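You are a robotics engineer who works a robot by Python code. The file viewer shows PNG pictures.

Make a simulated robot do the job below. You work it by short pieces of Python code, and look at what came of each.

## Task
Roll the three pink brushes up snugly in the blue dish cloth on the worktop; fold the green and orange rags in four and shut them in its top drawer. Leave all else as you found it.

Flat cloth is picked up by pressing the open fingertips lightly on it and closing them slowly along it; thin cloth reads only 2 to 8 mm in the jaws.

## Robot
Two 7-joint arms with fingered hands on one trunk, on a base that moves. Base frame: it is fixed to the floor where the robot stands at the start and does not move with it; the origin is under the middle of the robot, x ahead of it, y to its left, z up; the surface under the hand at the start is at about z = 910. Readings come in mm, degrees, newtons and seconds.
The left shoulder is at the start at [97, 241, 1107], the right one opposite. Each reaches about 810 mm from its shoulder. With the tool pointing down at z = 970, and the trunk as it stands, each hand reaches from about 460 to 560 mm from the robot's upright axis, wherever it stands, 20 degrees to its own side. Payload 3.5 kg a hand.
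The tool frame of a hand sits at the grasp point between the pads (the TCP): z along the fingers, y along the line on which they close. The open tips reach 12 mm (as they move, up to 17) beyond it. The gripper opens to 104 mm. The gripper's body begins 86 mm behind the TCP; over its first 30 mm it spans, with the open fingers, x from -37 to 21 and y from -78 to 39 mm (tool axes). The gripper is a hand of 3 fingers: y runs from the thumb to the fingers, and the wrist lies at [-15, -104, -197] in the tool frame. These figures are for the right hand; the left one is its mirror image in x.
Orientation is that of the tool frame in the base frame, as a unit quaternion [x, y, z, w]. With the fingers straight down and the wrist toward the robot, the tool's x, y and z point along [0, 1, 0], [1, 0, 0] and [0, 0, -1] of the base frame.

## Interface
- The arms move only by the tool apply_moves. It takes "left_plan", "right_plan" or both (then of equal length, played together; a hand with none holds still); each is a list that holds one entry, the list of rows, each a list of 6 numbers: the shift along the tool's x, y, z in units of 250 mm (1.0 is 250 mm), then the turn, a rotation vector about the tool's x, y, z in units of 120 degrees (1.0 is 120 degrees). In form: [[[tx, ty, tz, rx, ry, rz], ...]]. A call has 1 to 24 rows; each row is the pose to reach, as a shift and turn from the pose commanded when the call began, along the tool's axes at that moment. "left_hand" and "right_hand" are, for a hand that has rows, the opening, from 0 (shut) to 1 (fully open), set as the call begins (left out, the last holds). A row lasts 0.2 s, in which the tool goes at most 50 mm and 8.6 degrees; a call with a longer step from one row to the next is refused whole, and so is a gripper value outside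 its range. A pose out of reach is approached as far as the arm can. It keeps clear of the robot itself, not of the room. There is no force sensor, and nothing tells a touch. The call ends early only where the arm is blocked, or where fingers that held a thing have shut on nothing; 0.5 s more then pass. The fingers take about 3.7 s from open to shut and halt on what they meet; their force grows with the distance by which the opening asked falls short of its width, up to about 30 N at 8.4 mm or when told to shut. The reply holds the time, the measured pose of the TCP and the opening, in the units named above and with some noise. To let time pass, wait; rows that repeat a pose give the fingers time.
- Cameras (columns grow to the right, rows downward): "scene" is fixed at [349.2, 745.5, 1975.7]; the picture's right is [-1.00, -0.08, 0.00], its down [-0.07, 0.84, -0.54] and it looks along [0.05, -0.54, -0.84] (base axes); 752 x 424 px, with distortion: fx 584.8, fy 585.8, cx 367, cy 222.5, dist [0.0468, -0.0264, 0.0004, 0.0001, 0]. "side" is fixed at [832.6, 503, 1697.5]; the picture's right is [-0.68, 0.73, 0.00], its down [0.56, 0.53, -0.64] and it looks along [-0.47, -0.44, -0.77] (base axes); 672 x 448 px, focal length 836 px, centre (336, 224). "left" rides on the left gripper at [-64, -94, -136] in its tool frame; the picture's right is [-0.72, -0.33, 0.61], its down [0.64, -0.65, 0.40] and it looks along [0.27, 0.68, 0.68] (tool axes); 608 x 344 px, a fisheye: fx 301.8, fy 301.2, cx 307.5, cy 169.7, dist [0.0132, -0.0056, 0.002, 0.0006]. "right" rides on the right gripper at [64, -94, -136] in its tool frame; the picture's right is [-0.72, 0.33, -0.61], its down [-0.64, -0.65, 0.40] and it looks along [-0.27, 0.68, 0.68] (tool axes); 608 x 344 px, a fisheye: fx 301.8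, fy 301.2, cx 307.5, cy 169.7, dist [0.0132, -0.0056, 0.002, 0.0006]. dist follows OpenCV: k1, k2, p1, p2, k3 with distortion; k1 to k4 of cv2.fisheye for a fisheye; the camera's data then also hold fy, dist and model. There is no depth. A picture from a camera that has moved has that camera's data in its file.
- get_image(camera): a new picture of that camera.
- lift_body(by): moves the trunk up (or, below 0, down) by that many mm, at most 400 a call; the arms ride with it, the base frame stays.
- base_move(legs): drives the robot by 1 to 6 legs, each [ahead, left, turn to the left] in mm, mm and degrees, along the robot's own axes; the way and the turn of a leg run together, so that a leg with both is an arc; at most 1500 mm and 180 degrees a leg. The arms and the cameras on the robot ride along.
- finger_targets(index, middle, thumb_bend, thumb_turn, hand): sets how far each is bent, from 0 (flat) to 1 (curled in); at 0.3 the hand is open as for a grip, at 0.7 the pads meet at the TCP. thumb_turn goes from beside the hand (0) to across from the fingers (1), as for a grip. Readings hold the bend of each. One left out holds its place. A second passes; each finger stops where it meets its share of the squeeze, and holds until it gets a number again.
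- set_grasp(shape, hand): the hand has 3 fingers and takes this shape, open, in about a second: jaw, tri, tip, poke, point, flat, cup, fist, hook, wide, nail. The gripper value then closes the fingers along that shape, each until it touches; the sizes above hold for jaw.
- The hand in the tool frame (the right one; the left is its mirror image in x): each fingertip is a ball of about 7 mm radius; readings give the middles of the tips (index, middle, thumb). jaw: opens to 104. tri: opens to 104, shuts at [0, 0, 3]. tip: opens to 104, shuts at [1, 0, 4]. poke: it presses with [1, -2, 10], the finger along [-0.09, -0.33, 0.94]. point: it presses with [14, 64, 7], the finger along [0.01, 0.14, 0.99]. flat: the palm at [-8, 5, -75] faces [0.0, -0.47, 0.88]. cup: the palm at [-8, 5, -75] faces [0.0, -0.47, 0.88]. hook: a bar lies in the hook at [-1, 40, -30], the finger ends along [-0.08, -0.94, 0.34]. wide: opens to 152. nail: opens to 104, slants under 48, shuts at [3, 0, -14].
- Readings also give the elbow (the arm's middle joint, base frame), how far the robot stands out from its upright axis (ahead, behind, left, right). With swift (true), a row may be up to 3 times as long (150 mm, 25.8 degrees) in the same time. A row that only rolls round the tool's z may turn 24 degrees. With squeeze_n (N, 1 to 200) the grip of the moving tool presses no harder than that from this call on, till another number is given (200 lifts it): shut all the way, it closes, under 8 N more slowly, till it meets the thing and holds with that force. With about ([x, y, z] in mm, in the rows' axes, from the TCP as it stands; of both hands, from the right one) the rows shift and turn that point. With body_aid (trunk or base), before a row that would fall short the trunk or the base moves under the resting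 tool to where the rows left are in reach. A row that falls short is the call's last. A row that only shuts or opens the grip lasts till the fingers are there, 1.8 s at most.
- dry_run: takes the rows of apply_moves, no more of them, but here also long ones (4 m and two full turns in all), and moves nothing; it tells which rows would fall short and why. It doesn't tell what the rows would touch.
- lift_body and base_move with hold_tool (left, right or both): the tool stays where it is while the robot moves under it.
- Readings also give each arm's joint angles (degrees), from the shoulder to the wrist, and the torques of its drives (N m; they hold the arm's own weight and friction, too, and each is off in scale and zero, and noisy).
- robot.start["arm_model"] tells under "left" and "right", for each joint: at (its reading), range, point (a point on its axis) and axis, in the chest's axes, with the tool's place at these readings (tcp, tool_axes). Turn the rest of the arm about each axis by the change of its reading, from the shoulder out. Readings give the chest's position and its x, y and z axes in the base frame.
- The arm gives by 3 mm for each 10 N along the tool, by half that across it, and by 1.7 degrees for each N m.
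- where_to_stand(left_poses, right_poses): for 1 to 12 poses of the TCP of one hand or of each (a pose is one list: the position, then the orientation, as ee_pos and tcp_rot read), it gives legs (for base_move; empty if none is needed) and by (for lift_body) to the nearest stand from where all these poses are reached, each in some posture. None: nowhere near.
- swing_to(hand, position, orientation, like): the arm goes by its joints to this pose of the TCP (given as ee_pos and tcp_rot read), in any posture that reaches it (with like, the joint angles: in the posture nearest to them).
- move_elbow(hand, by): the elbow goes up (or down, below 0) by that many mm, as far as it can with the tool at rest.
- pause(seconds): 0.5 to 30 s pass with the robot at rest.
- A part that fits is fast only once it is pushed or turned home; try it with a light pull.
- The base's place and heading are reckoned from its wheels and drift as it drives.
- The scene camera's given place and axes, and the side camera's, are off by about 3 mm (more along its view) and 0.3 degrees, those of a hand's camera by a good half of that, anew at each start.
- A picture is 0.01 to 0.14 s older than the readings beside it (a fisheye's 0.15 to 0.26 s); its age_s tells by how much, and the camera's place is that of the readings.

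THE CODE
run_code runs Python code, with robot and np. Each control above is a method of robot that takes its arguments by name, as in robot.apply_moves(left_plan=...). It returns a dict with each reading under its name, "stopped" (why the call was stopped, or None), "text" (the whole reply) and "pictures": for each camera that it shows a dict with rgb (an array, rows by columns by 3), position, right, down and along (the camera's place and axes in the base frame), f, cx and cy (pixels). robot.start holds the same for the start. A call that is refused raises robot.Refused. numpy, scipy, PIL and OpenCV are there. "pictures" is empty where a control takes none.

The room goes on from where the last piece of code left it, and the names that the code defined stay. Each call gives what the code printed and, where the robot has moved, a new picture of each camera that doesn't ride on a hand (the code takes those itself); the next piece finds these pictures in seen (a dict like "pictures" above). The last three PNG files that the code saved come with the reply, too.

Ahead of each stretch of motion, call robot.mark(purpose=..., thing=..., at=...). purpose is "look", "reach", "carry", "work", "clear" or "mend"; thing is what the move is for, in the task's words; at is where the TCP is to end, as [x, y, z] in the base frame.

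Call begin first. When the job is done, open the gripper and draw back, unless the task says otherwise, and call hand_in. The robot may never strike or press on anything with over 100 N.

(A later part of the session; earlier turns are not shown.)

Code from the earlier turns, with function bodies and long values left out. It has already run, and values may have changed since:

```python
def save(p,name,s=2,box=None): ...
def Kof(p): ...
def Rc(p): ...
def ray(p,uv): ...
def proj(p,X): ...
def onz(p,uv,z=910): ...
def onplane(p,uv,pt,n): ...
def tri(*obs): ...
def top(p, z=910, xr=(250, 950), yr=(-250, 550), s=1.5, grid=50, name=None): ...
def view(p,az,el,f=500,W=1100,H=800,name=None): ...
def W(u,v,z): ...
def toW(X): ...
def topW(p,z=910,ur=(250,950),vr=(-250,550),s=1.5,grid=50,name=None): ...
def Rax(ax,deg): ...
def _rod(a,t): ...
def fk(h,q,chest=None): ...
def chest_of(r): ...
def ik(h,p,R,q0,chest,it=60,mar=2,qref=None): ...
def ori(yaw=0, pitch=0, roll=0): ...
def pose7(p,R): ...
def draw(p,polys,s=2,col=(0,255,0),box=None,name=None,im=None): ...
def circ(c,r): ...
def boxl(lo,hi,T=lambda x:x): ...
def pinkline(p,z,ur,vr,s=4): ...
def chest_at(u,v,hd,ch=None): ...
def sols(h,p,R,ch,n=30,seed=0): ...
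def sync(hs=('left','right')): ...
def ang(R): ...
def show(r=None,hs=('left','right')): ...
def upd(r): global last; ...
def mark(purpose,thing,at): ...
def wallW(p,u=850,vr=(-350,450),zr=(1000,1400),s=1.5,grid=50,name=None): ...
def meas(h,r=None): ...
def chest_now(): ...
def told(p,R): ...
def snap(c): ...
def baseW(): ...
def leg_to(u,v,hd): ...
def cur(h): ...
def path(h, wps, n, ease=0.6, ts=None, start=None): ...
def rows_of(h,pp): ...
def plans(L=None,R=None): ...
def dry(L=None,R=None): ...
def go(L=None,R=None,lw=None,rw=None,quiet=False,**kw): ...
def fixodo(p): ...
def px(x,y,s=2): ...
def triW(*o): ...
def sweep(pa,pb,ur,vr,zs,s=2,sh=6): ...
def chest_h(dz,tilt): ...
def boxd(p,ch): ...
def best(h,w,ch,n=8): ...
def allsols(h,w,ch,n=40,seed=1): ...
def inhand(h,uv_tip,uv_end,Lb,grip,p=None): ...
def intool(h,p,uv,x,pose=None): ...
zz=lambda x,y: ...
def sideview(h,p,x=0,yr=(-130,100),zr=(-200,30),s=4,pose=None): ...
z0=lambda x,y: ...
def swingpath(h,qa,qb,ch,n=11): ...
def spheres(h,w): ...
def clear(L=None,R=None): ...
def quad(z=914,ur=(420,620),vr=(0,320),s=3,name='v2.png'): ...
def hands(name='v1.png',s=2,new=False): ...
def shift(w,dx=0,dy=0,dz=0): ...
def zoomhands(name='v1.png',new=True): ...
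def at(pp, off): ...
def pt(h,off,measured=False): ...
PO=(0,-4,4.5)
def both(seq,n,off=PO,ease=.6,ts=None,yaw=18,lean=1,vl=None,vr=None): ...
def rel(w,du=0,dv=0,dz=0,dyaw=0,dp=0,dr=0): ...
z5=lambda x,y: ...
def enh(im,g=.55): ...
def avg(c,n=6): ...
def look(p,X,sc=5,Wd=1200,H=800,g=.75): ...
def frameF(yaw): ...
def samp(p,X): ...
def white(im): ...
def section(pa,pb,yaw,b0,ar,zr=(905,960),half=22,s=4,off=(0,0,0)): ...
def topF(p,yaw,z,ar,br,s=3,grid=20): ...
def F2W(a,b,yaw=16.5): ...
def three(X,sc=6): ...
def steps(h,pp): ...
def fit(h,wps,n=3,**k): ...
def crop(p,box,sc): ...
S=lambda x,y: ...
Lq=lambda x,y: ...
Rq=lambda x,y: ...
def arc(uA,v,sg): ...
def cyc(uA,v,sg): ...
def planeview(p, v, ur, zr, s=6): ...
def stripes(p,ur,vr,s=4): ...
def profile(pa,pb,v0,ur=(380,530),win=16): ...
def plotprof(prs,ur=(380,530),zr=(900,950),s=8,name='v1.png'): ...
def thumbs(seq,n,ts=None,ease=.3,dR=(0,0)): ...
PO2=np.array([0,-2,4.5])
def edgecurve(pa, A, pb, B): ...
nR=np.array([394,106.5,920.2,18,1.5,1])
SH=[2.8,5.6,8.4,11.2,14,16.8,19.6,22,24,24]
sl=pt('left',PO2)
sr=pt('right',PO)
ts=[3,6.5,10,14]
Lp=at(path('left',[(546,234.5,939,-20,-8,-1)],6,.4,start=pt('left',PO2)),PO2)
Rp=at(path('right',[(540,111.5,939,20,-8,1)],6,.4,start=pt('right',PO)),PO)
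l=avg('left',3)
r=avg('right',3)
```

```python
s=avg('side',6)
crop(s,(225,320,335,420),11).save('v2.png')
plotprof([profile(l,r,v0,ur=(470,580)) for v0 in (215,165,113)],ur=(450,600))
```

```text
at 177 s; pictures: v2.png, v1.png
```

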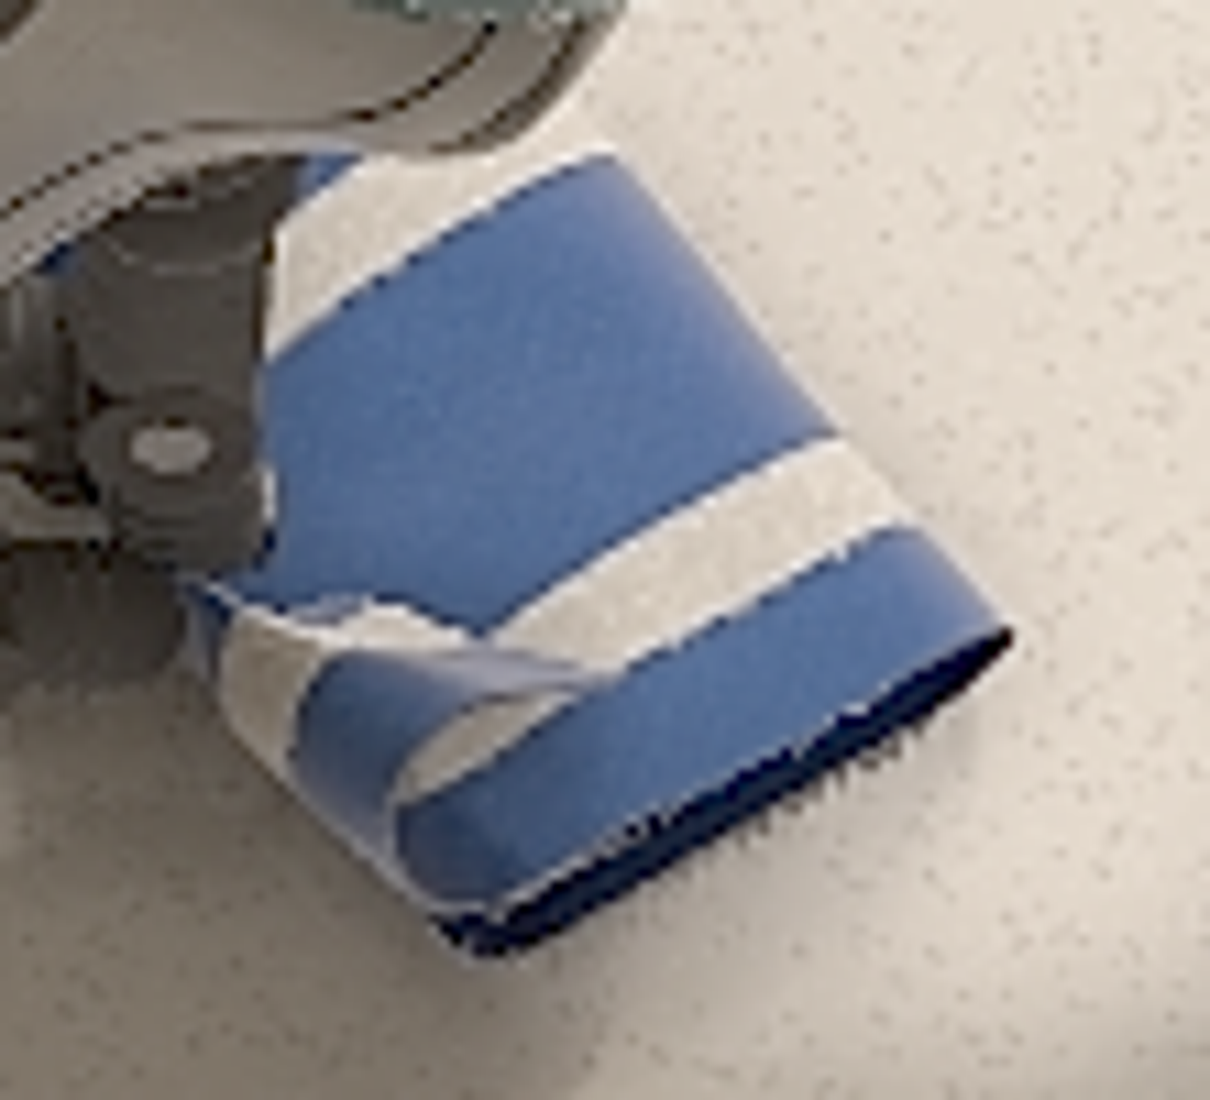

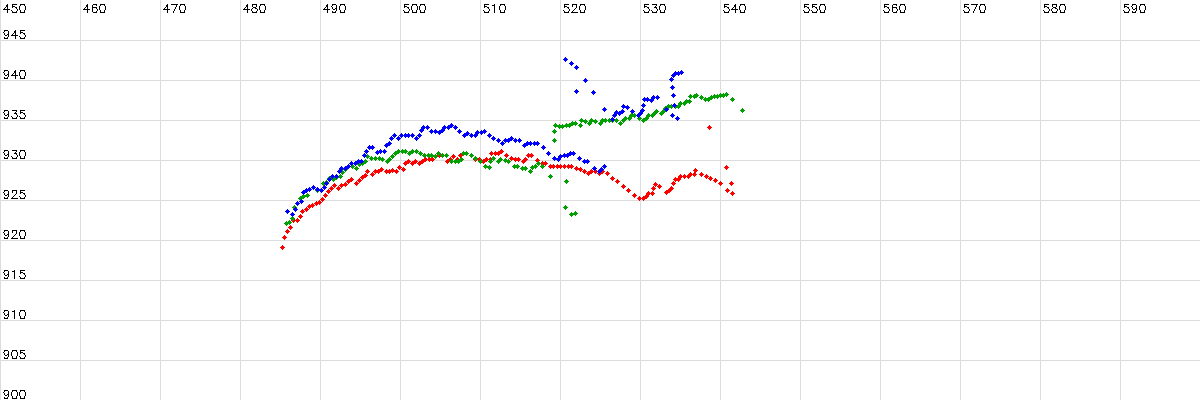

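```python
Lp=at(path('left',[(557,235,939,-20,6,-1),(569,235.5,935,-20,20,-1)],8,.4,start=pt('left',PO2)),PO2)
Rp=at(path('right',[(551,111,939,20,6,1),(564,110.5,935,20,20,1)],8,.4,start=pt('right',PO)),PO)
print(steps('left',Lp)); clear(Lp,Rp); dry(Lp,Rp)
for u in (580,590,600):
    for v in (110,90): clear([(u,250,930,-20,22,-1)],[(u,v,930,20,22,1)])
dry([(262,175,935,0,0,0)],[(480,-75,1000,13,0,0)]); dry([(262,175,935,-20,0,0)],[(480,-75,1000,13,0,0)])
print([ (j['range']) for j in robot.start['arm_model']['left']['joints']] if 'joints' in robot.start['arm_model']['left'] else robot.start['arm_model']['left'])
```

```text
(np.float64(3.234346218591979), np.float64(4.243027221244506))
clear {'r-cup': (14, 7, 9), 'hands': (20, 0, (0, 0))}
DRY: every row is in reach
left fingertips at the last pose, as now bent (base frame): [[603.0, 124.0, 937.0], [616.0, 137.0, 936.0], [604.0, 134.0, 933.0]]
right fingertips at the last pose, as now bent (base frame): [[583.0, 17.0, 938.0], [586.0, 0.0, 936.0], [572.0, 7.0, 933.0]]
clear {'r-cup': (1, 0, 9), 'hands': (79, 0, (0, 0))}
clear {'r-cup': (2, 0, 9), 'hands': (99, 0, (0, 0))}
clear {'r-cup': (-9, 0, 9), 'hands': (79, 0, (0, 0))}
clear {'r-cup': (-8, 0, 9), 'hands': (99, 0, (0, 0))}
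clear {'l-funnel': (36, 0, 11), 'r-cup': (-18, 0, 9), 'hands': (79, 0, (0, 0))}
clear {'l-funnel': (36, 0, 11), 'r-cup': (-18, 0, 9), 'hands': (99, 0, (0, 0))}
DRY: every row is in reach
left fingertips at the last pose, as now bent (base frame): [[292.0, 121.0, 932.0], [298.0, 138.0, 930.0], [287.0, 131.0, 930.0]]
right fingertips at the last pose, as now bent (base frame): [[463.0, -150.0, 996.0], [463.0, -168.0, 995.0], [450.0, -159.0, 996.0]]
DRY: every row is in reach
left fingertips at the last pose, as now bent (base frame): [[289.0, 123.0, 932.0], [301.0, 136.0, 930.0], [289.0, 133.0, 930.0]]
right fingertips at the last pose, as now bent (base frame): [[463.0, -150.0, 996.0], [463.0, -168.0, 995.0], [450.0, -159.0, 996.0]]
{'at': [112.29, 48.47, -67.54, 112.95, 74.15, -97.99, 59.85], 'range': [[-66.0, 170.0], [-23.0, 147.0], [-147.0, 147.0], [2.0, 144.0], [-164.0, 164.0], [-115.0, 115.0], [-172.0, 172.0]], 'point': [[20.0, 173.5, 0.0], [20.0, 240.5, 0.0], [75.5, 308.2, 22.8], [219.3, 448.7, 93.5], [260.4, 385.3, 148.9], [301.4, 223.3, 237.7], [343.2, 223.2, 202.0]], 'axis': [[0.0, -1.0, 0.0], [-0.3793, 0.0, 0.9253], [-0.6135, -0.7486, -0.2515], [0.6151, -0.2533, -0.7466], [-0.2167, 0.8562, -0.469], [-0.5612, -0.5024, -0.6578], [-0.7609, 0.0004, 0.6488]], 'slides': [False, False, False, False, False, False, False], 'tcp': [446.2, 208.1, 67.8], 'tool_axes': [[0.0002, 1.0, -0.0004], [0.9761, -0.0002, 0.2172], [0.2172, -0.0004, -0.9761]]}
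at 177 s; pictures: scene, side
```

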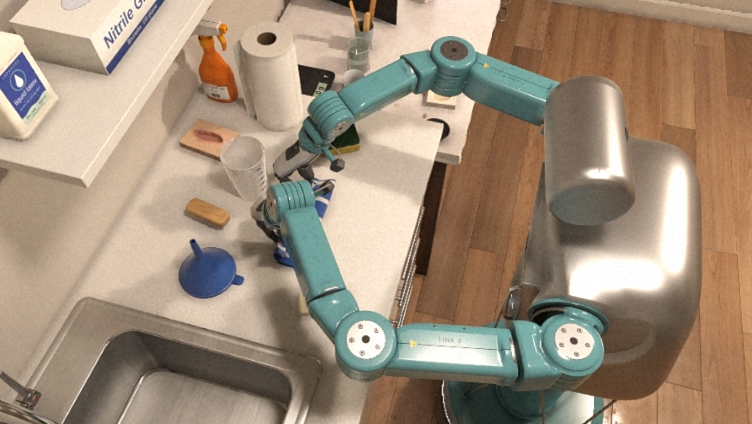

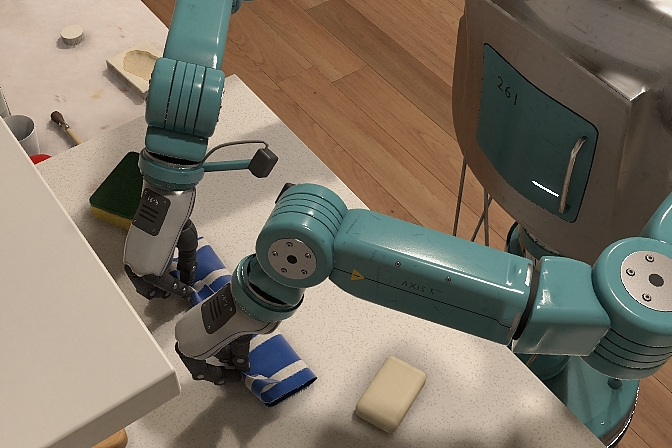

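```python
Lp=at(path('left',[(556,235,939,-20,6,-1),(566,235.5,937,-20,20,-1)],8,.4,start=pt('left',PO2)),PO2)
Rp=at(path('right',[(550,111,939,20,6,1),(561,110.5,937,20,20,1)],8,.4,start=pt('right',PO)),PO)
go(L=Lp,R=Rp,quiet=True)
mark('clear','blue dish cloth',W(540,173,965))
Lp=path('left',[rel(cur('left'),du=-2,dz=5)],4); Rp=path('right',[rel(cur('right'),du=-2,dz=5)],4)
go(L=Lp,R=Rp,lw=18,rw=18)
l=avg('left',3); r=avg('right',3)
hands('v1.png')
quad(922,(420,620),(40,320))
```

```text
t 180.0 stopped: None base [-65.4, 186.4, -11.3] chest [13.0, 168.1, 1111.6] [0.9571, -0.1941, -0.2152]
  left W [564.3 235.3 946.5] ypr [-19.8  19.9  -0.9] err [-0.  -0.2 -0.4] w 18.6 q [97.2, 34.6, -85.1, 98.0, 41.0, -54.1, 58.6] elb [ 269.3  552.2 1086. ]
     tips [[-6.1, 16.3, 4.0], [11.2, 17.2, 4.0], [0.0, -17.3, 3.5]] bend [0.63, 0.63, 0.63, 1.0] tq [14.29, -1.19, 6.58, 0.86, -0.5, 0.34, 0.04]
  right W [560.5 111.3 947.7] ypr [19.9 19.9  0.8] err [-0.6  0.1  0.1] w 18.0 q [103.2, 29.0, -92.9, 95.7, -138.5, 52.2, -115.0] elb [ 274.8 -197.  1110. ]
     tips [[6.0, 16.0, 3.9], [-10.9, 15.7, 4.4], [0.1, -16.7, 2.4]] bend [0.62, 0.63, 0.63, 1.0] tq [14.95, -0.09, 6.86, 0.93, -0.41, -0.38, 0.09]
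at 180 s; pictures: scene, side, v1.png, v2.png
```

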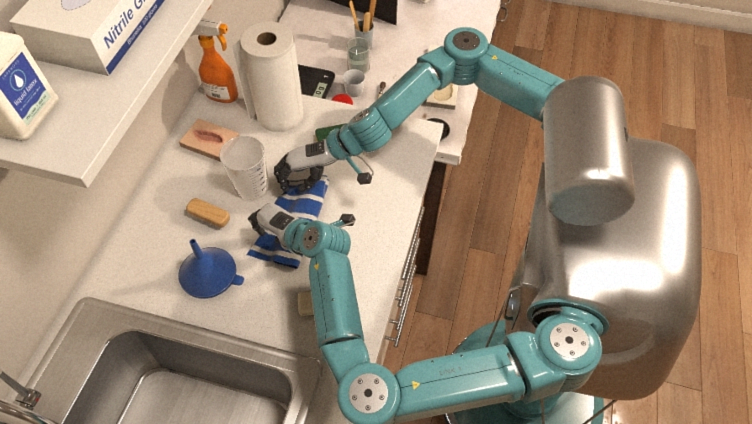

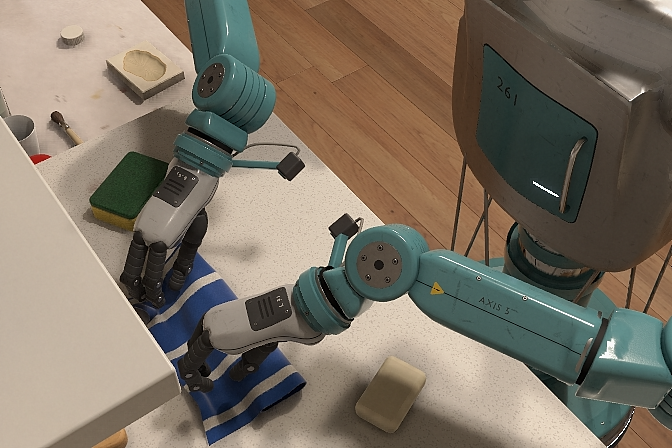

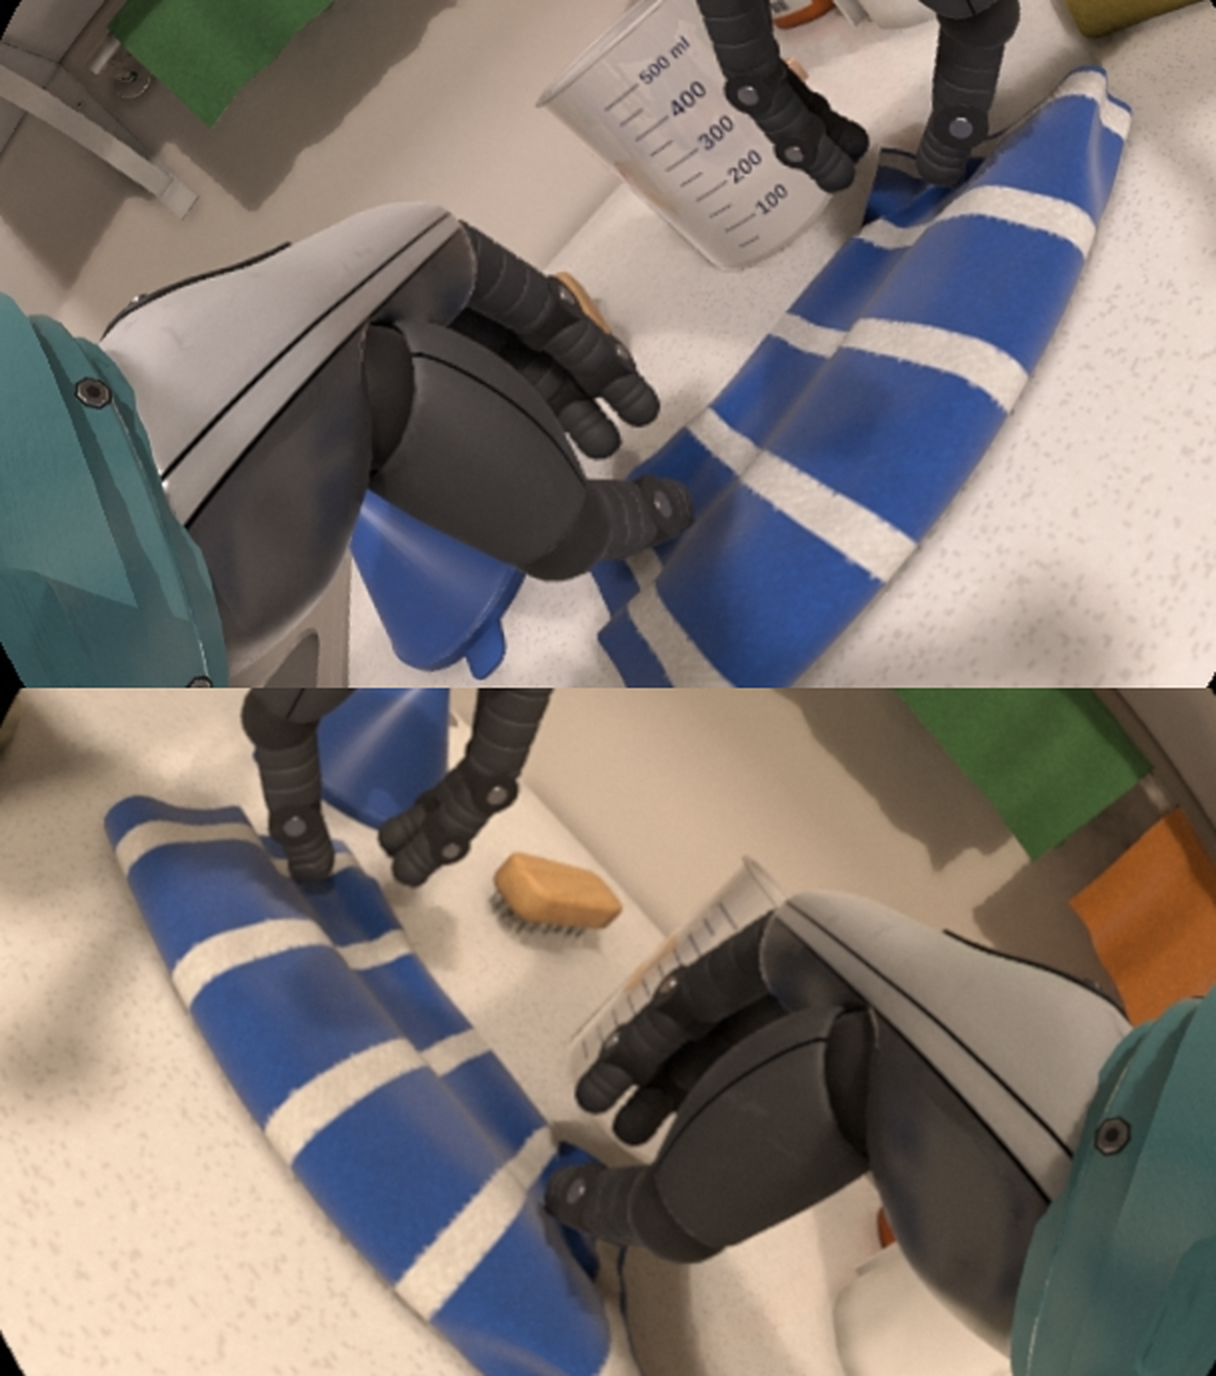

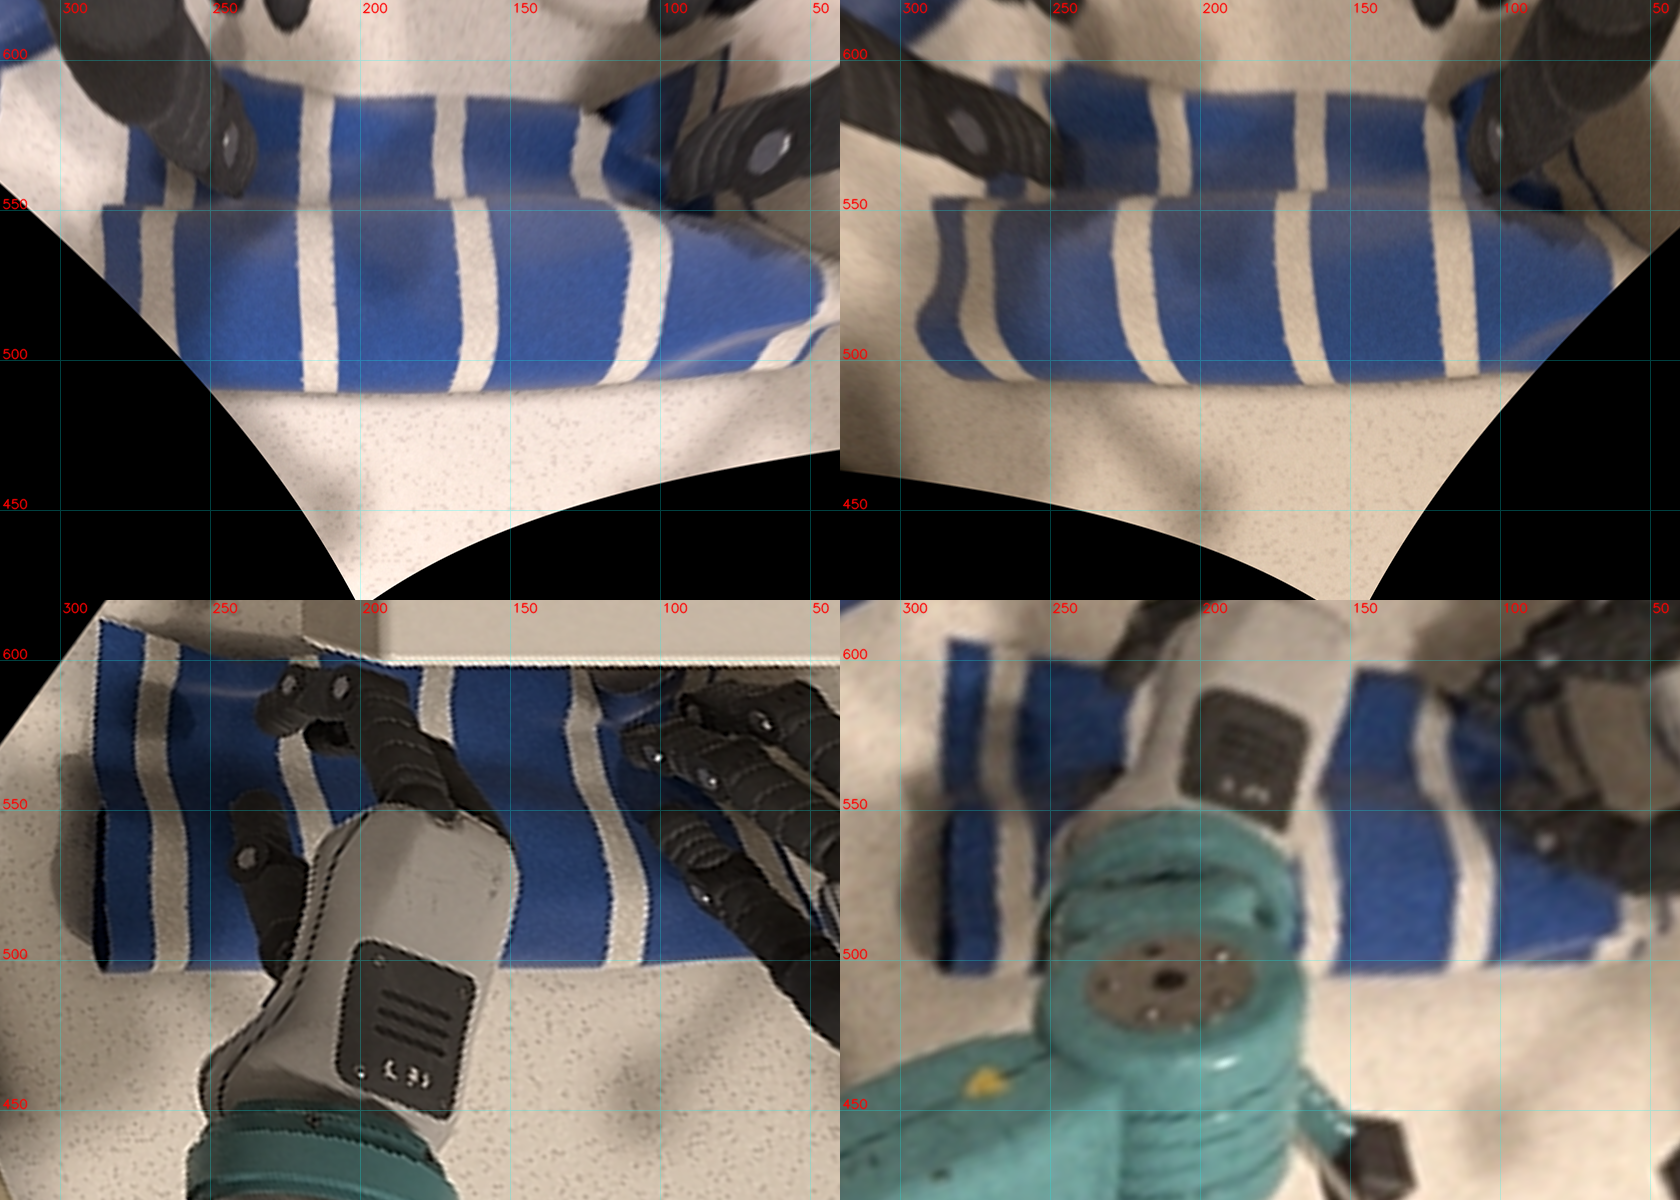

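```python
gr=np.array([524,176,924.6,0,0,0])
Rp=path('right',[rel(cur('right'),du=-12,dz=25,dv=-5),(480,-10,1030,20,5,0)],12,ts=[3,12])
Lp=path('left',[rel(cur('left'),du=-6,dz=16,dv=-3),rel(gr,dz=42)],12,ts=[3.5,12])
print(steps('left',Lp),steps('right',Rp)); clear(Lp,Rp)
mark('reach','blue dish cloth',W(*gr[:3]))
go(L=Lp,R=Rp,lw=70)
l=avg('left',3); r=avg('right',3)
hands('v1.png')
quad(922,(440,640),(30,320))
```

```text
(np.float64(10.991936430153574), np.float64(5.106626681095538)) (np.float64(22.580124323297117), np.float64(2.6040339966505184))
clear {'r-cup': (20, 0, 9), 'hands': (61, 0, (0, 0))}
t 182.9 stopped: None base [-65.4, 186.4, -11.3] chest [13.2, 168.1, 1111.6] [0.9571, -0.1941, -0.2154]
  left W [524.2 175.9 966.8] ypr [ 0.  -0.2 -0. ] err [ 0.2 -0.1  0.2] w 69.6 q [105.3, 13.7, -83.3, 83.3, 57.3, -84.8, 69.8] elb [ 303.5  447.8 1126. ]
     tips [[-5.9, 41.1, 3.8], [11.0, 42.0, 3.9], [-0.2, -43.0, 2.9]] bend [0.43, 0.43, 0.43, 0.99] tq [14.92, -1.22, 6.01, 0.62, -0.65, 0.14, 0.05]
  right W [ 479.9  -10.  1029.8] ypr [20.2  5.   0.1] err [-0.1  0.  -0.2] w 17.7 q [118.4, 48.1, -89.5, 107.0, -103.6, 66.2, -137.0] elb [ 209.3 -280.8 1169. ]
     tips [[5.8, 15.6, 4.1], [-10.9, 15.7, 4.4], [0.1, -16.7, 2.4]] bend [0.63, 0.63, 0.63, 1.0] tq [12.55, -0.9, 6.46, -0.41, -0.18, -0.46, 0.07]
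at 183 s; pictures: scene, side, v1.png, v2.png
```

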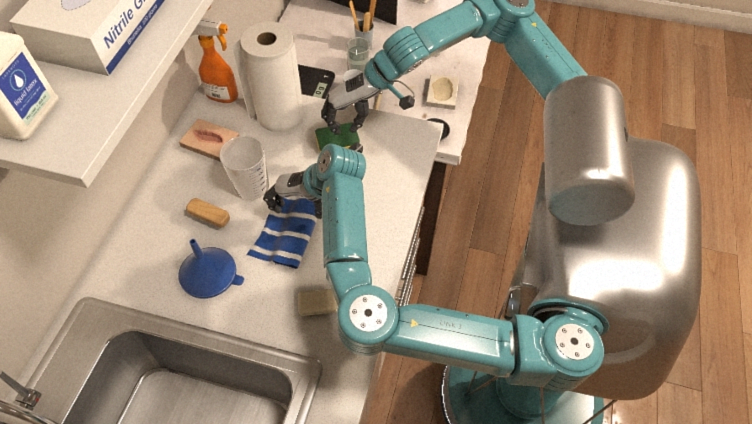

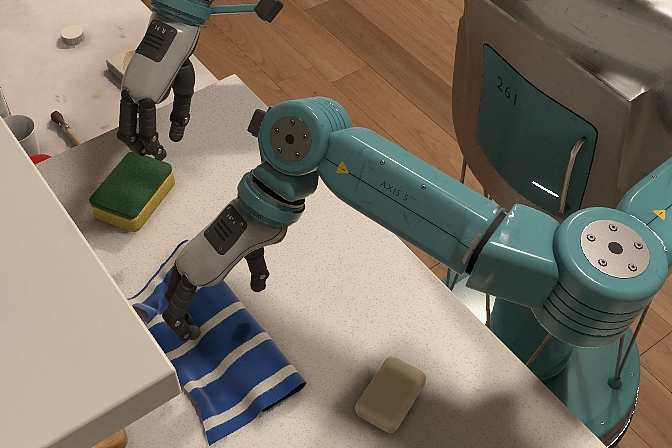

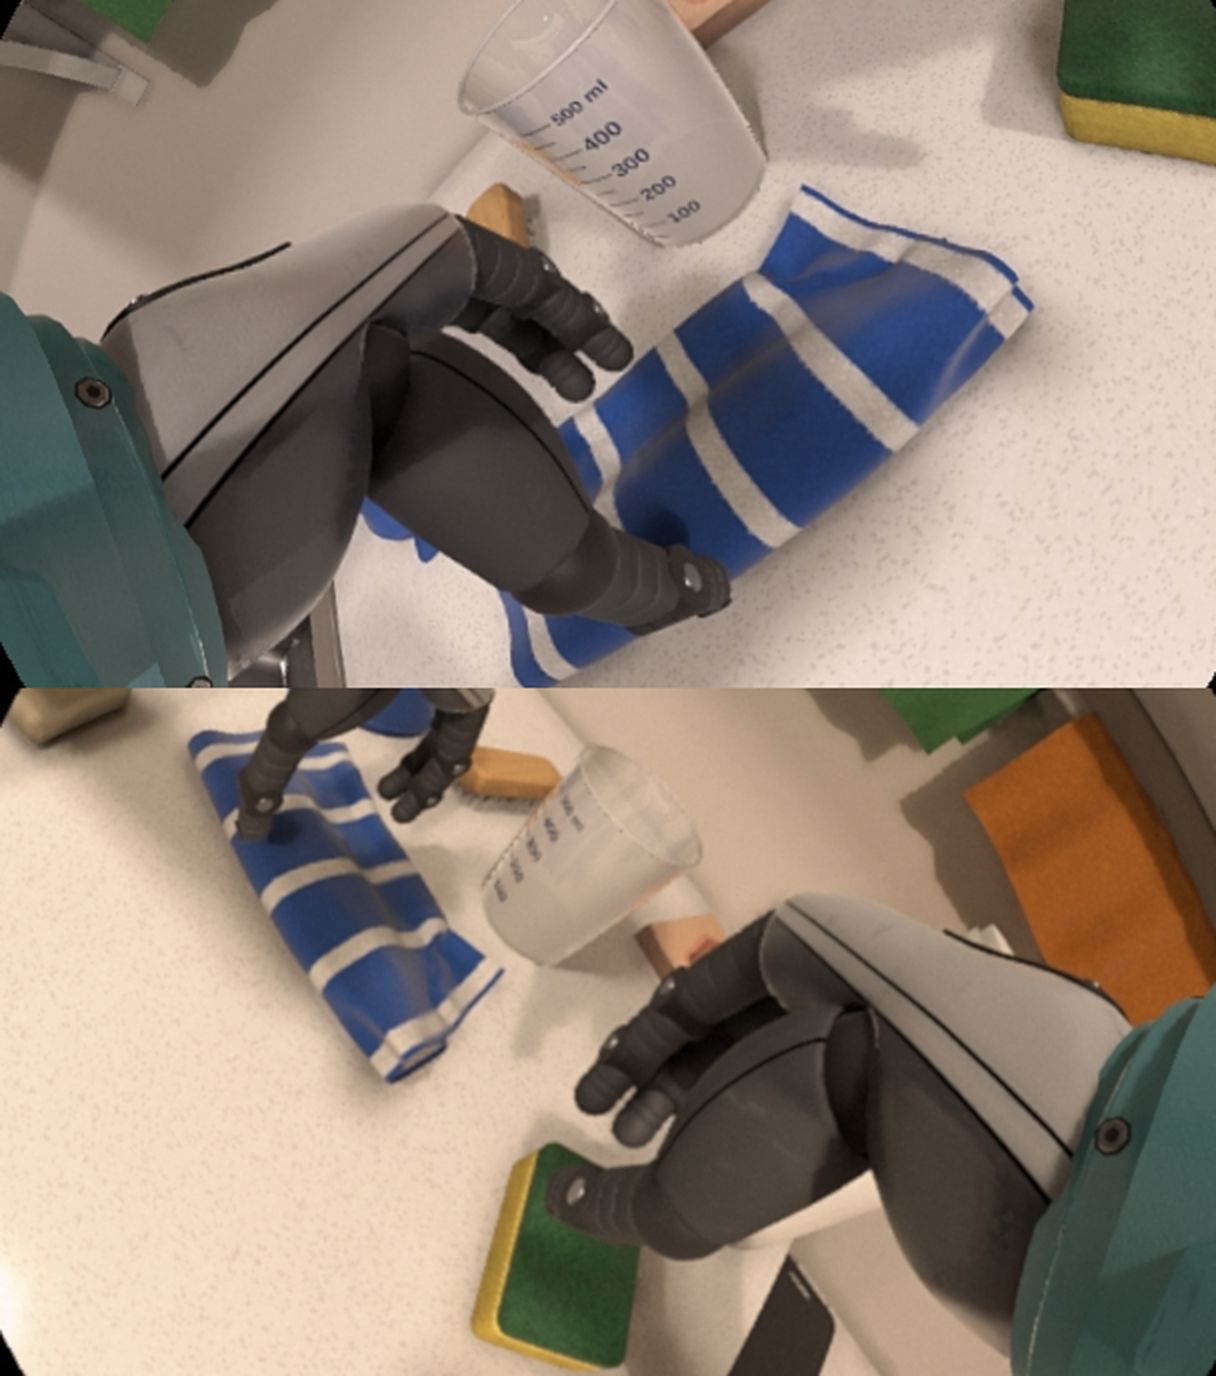

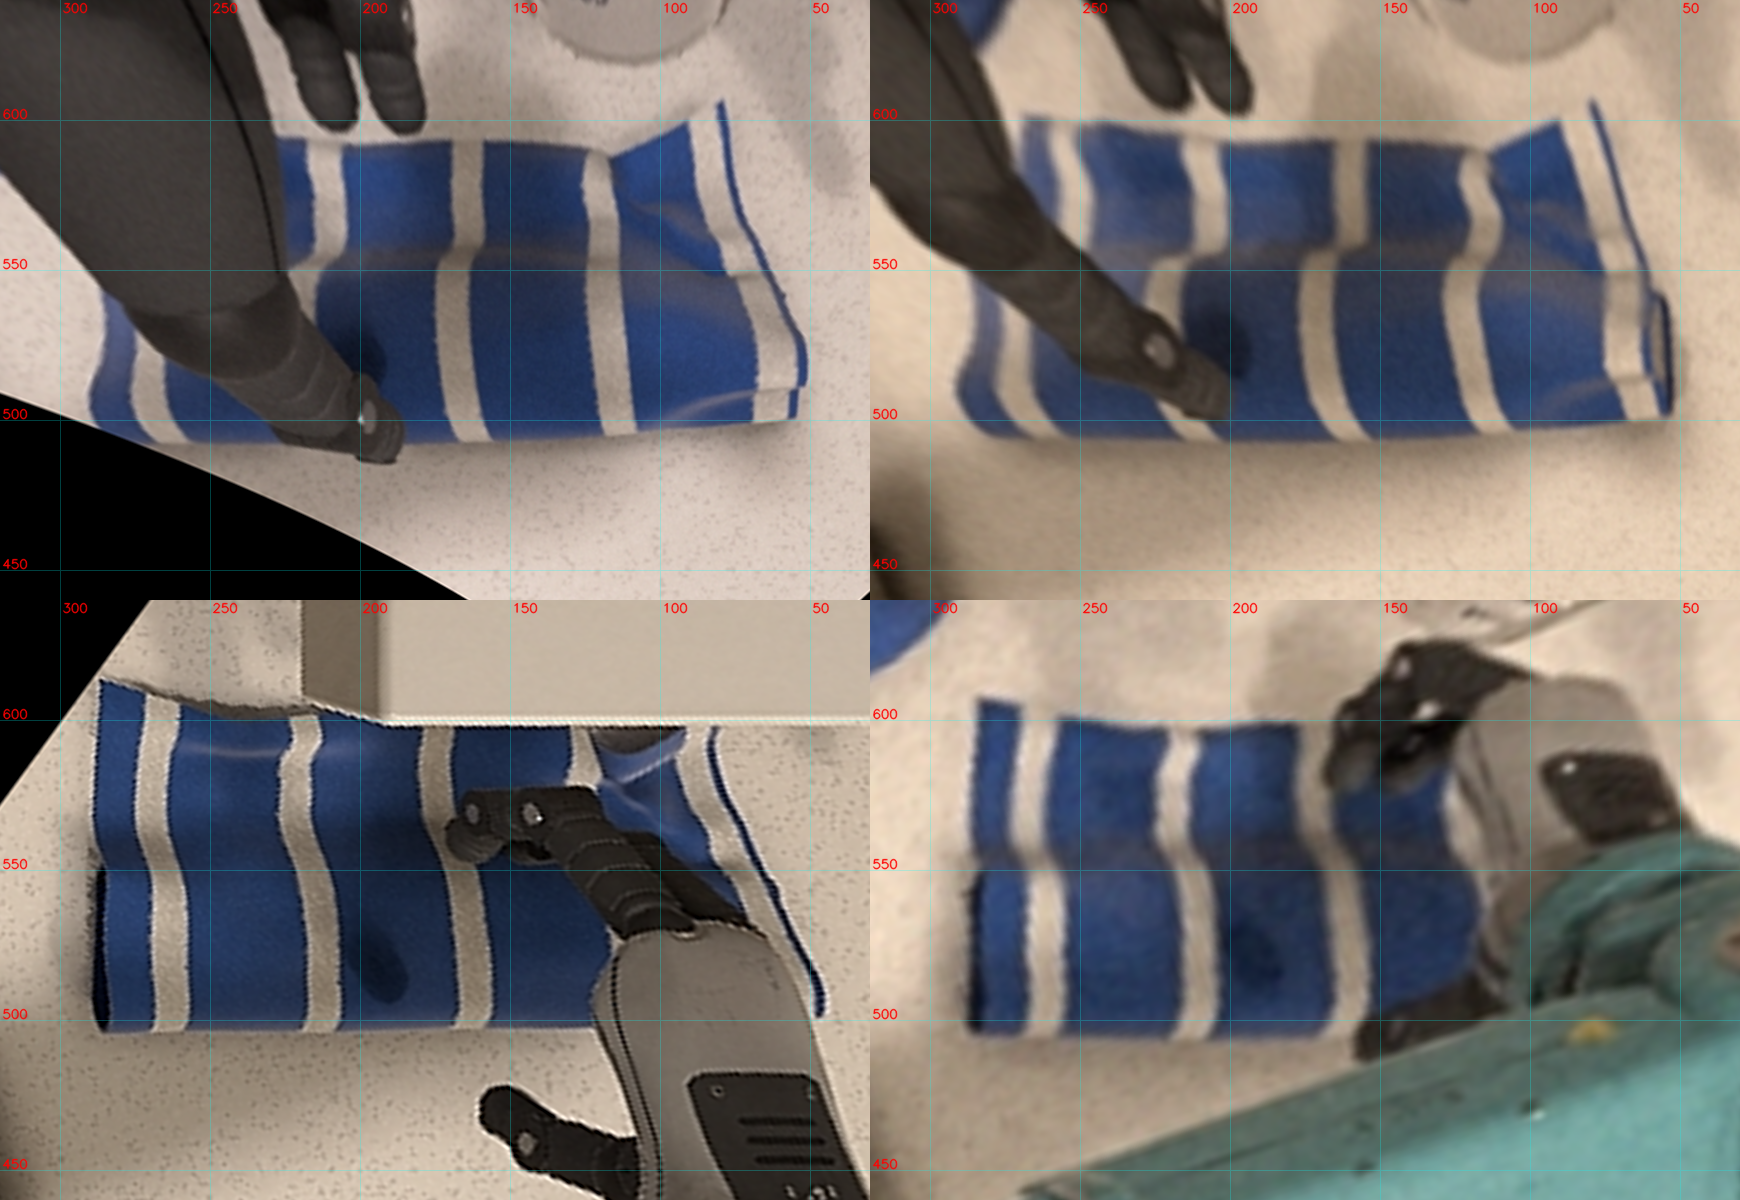

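```python
plotprof([profile(l,r,v0,ur=(485,620)) for v0 in (213,163,114)],ur=(470,620))
crop(r,(140,95,270,210),9).save('v2.png')
```

```text
at 183 s; pictures: v1.png, v2.png
```

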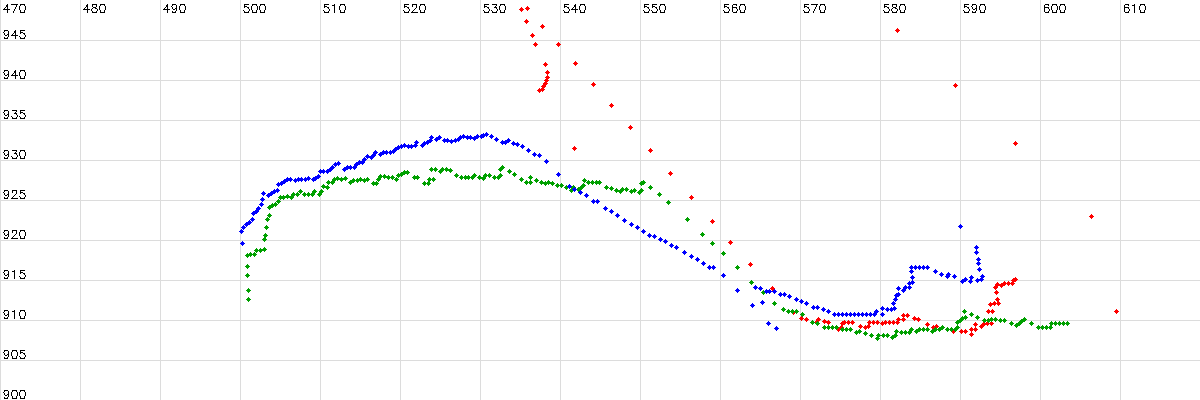

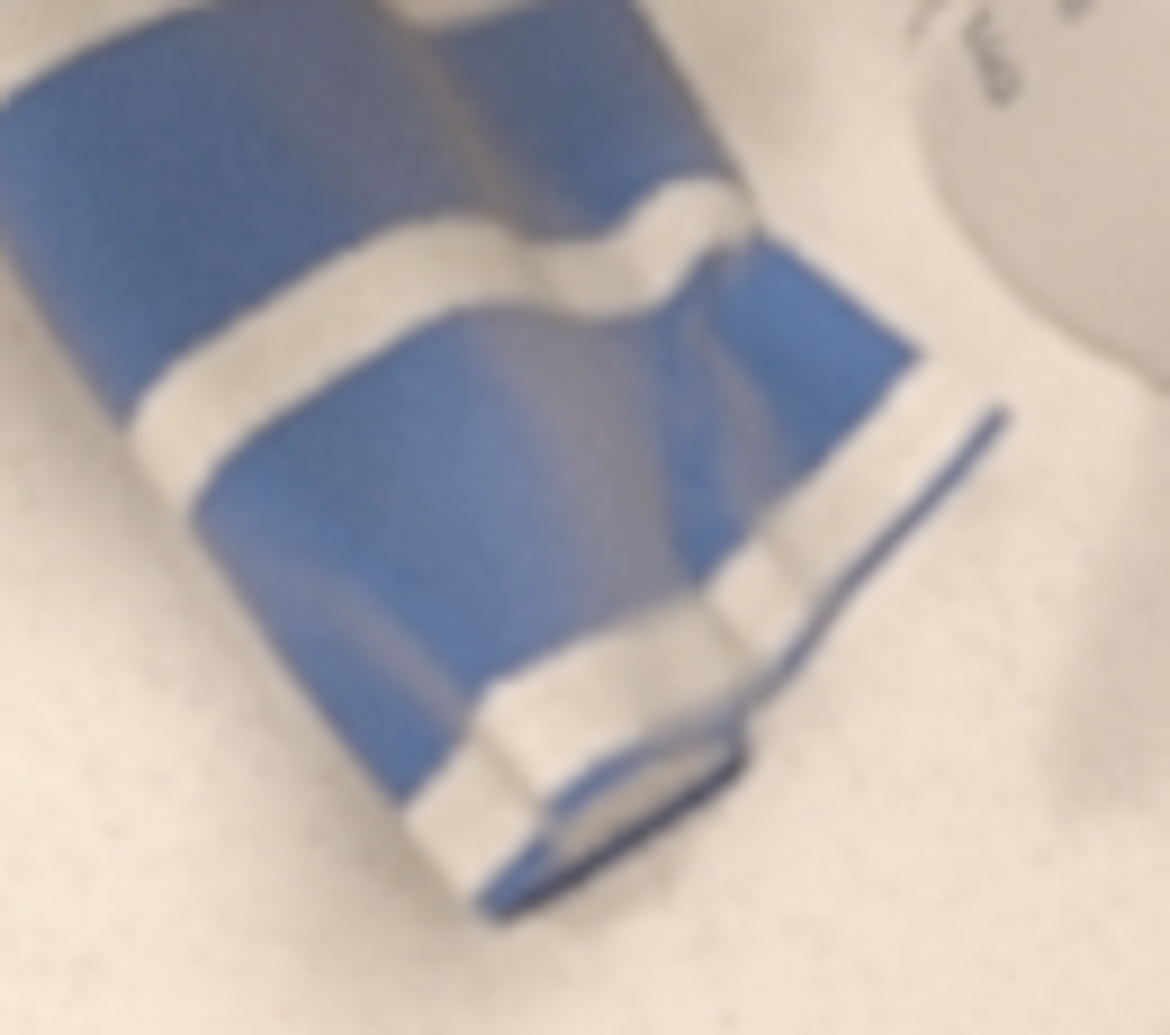

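```python
gr=np.array([523,176,924.2,0,0,0])
go(L=path('left',[rel(gr,dz=14,du=.5),gr],7),lw=66,quiet=True)
go(L=np.array([gr]),lw=0,squeeze_n=2.5)
l=avg('left',3); r=avg('right',3)
hands('v1.png')
```

```text
t 186.5 stopped: None base [-65.4, 186.4, -11.3] chest [12.7, 168.1, 1112.0] [0.9572, -0.1941, -0.2147]
  left W [523.5 176.  924.9] ypr [ 0. -0.  0.] err [0.5 0.  0.7] w 41.4 q [101.9, 14.4, -86.6, 84.6, 54.1, -81.2, 72.6] elb [ 303.7  451.9 1107. ]
     tips [[-6.6, 25.2, 4.2], [11.7, 25.0, 4.5], [-0.4, -34.1, 4.0]] bend [0.56, 0.56, 0.51, 1.0] tq [13.51, -1.83, 5.33, 0.64, -0.38, 0.07, 0.03]
at 186 s; pictures: scene, side, v1.png
```

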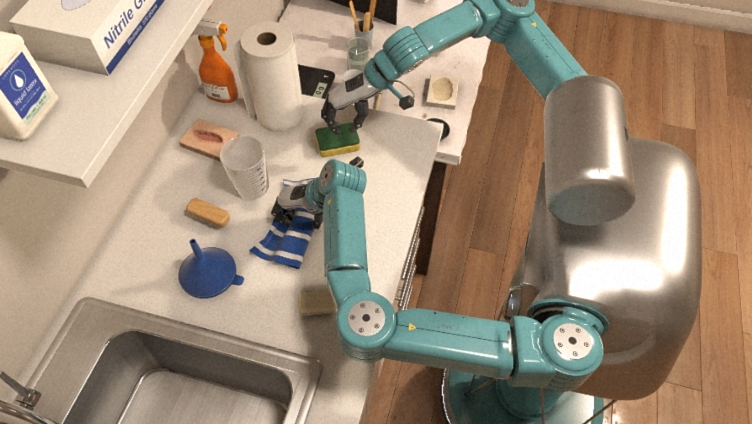

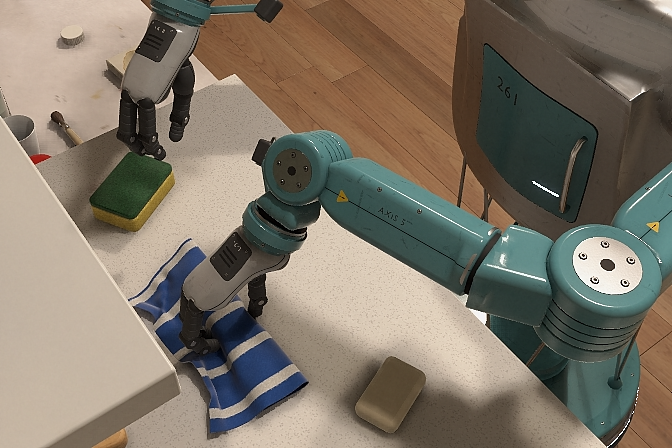

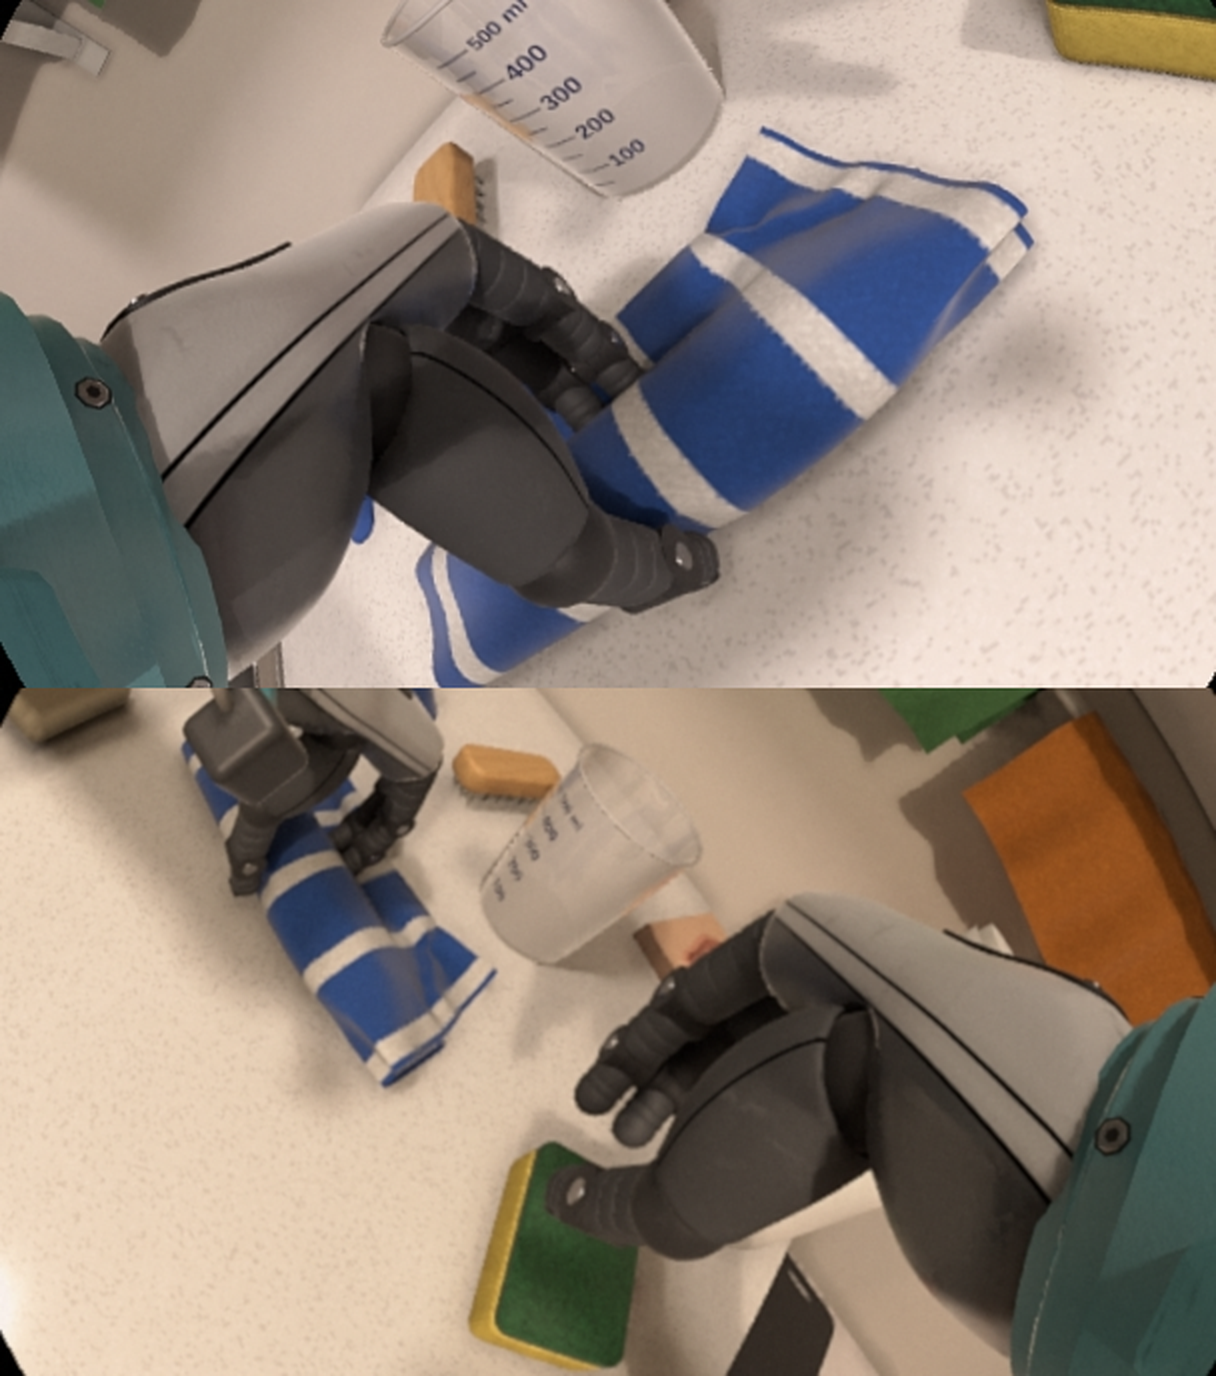

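```python
mark('carry','blue dish cloth',W(262,176,940))
go(L=path('left',[rel(gr,dz=6,du=-2),(470,176,946,0,0,0)],8))
l=avg('left',3); r=avg('right',3)
hands('v1.png')
```

```text
t 188.1 stopped: stopped in row 8 (left hand): the held thing left the tool; the commanded pose is now the measured one base [-65.4, 186.4, -11.3] chest [12.8, 168.2, 1112.0] [0.9572, -0.1941, -0.2148]
  left W [477.1 175.8 946.3] ypr [ 0.   0.1 -0.1] err [ 7.1 -0.2  0.3] w 21.9 q [103.3, 17.3, -84.6, 96.9, 55.1, -88.6, 79.0] elb [ 300.9  466.6 1115. ]
     tips [[-6.1, 14.0, 3.3], [11.0, 16.4, 4.0], [0.1, -21.2, 3.6]] bend [0.65, 0.63, 0.59, 1.0] tq [14.08, -1.51, 6.09, 0.03, -0.5, 0.06, 0.01]
time: 188.1
left_ee_pos: [505.4, 89.7, 946.3]
left_tcp_rot: [0.77, 0.637, 0.0, 0.001]
left_width: 21.9
left_shape: jaw
left_bend: [0.65, 0.63, 0.59, 1.0]
left_fingertips: [[-6.1, 14.0, 3.3], [11.0, 16.4, 4.0], [0.1, -21.2, 3.6]]
left_joint angles: [103.3, 17.3, -84.6, 96.9, 55.1, -88.6, 79.0]
left_joint torques: [14.08, -1.51, 6.09, 0.03, -0.5, 0.06, 0.01]
left_elbow: [383.0, 402.0, 1115.0]
right_ee_pos: [473.3, -93.2, 1030.0]
right_tcp_rot: [0.646, 0.762, 0.034, 0.029]
right_width: 17.7
right_shape: jaw
right_bend: [0.63, 0.63, 0.63, 1.0]
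right_fingertips: [[5.8, 15.6, 4.1], [-10.9, 15.7, 4.4], [0.1, -16.7, 2.4]]
right_joint angles: [118.3, 48.1, -89.6, 107.0, -103.7, 66.2, -136.9]
right_joint torques: [12.51, -1.11, 6.3, -0.17, -0.3, -0.49, 0.09]
right_elbow: [154.0, -315.0, 1169.0]
left joints allow a turn about the tool's z of: [130.0, -90.0]
trunk travel left (down, up): [-206.0, 548.0]
robot x, y, heading: [-65.4, 186.4, -11.3]
stands out: [640.0, 240.0, 360.0, 510.0]
chest position: [12.8, 168.2, 1112.0]
chest axes: [[0.9572, -0.1941, -0.2148], [0.1988, 0.98, 0.0], [0.2105, -0.0426, 0.9767]]
stopped in row 8 (left hand): the held thing left the tool; the commanded pose is now the measured one
Traceback (most recent call last):
  File "code103", line 2, in <module>
    go(L=path('left',[rel(gr,dz=6,du=-2),(470,176,946,0,0,0)],8))
    ~~^^^^^^^^^^^^^^^^^^^^^^^^^^^^^^^^^^^^^^^^^^^^^^^^^^^^^^^^^^^
  File "code10", line 58, in go
    if r['stopped']: print(r['text']); sync(); raise RuntimeError('stopped')
                                               ^^^^^^^^^^^^^^^^^^^^^^^^^^^^^
RuntimeError: stopped
at 188 s; pictures: scene, side
```

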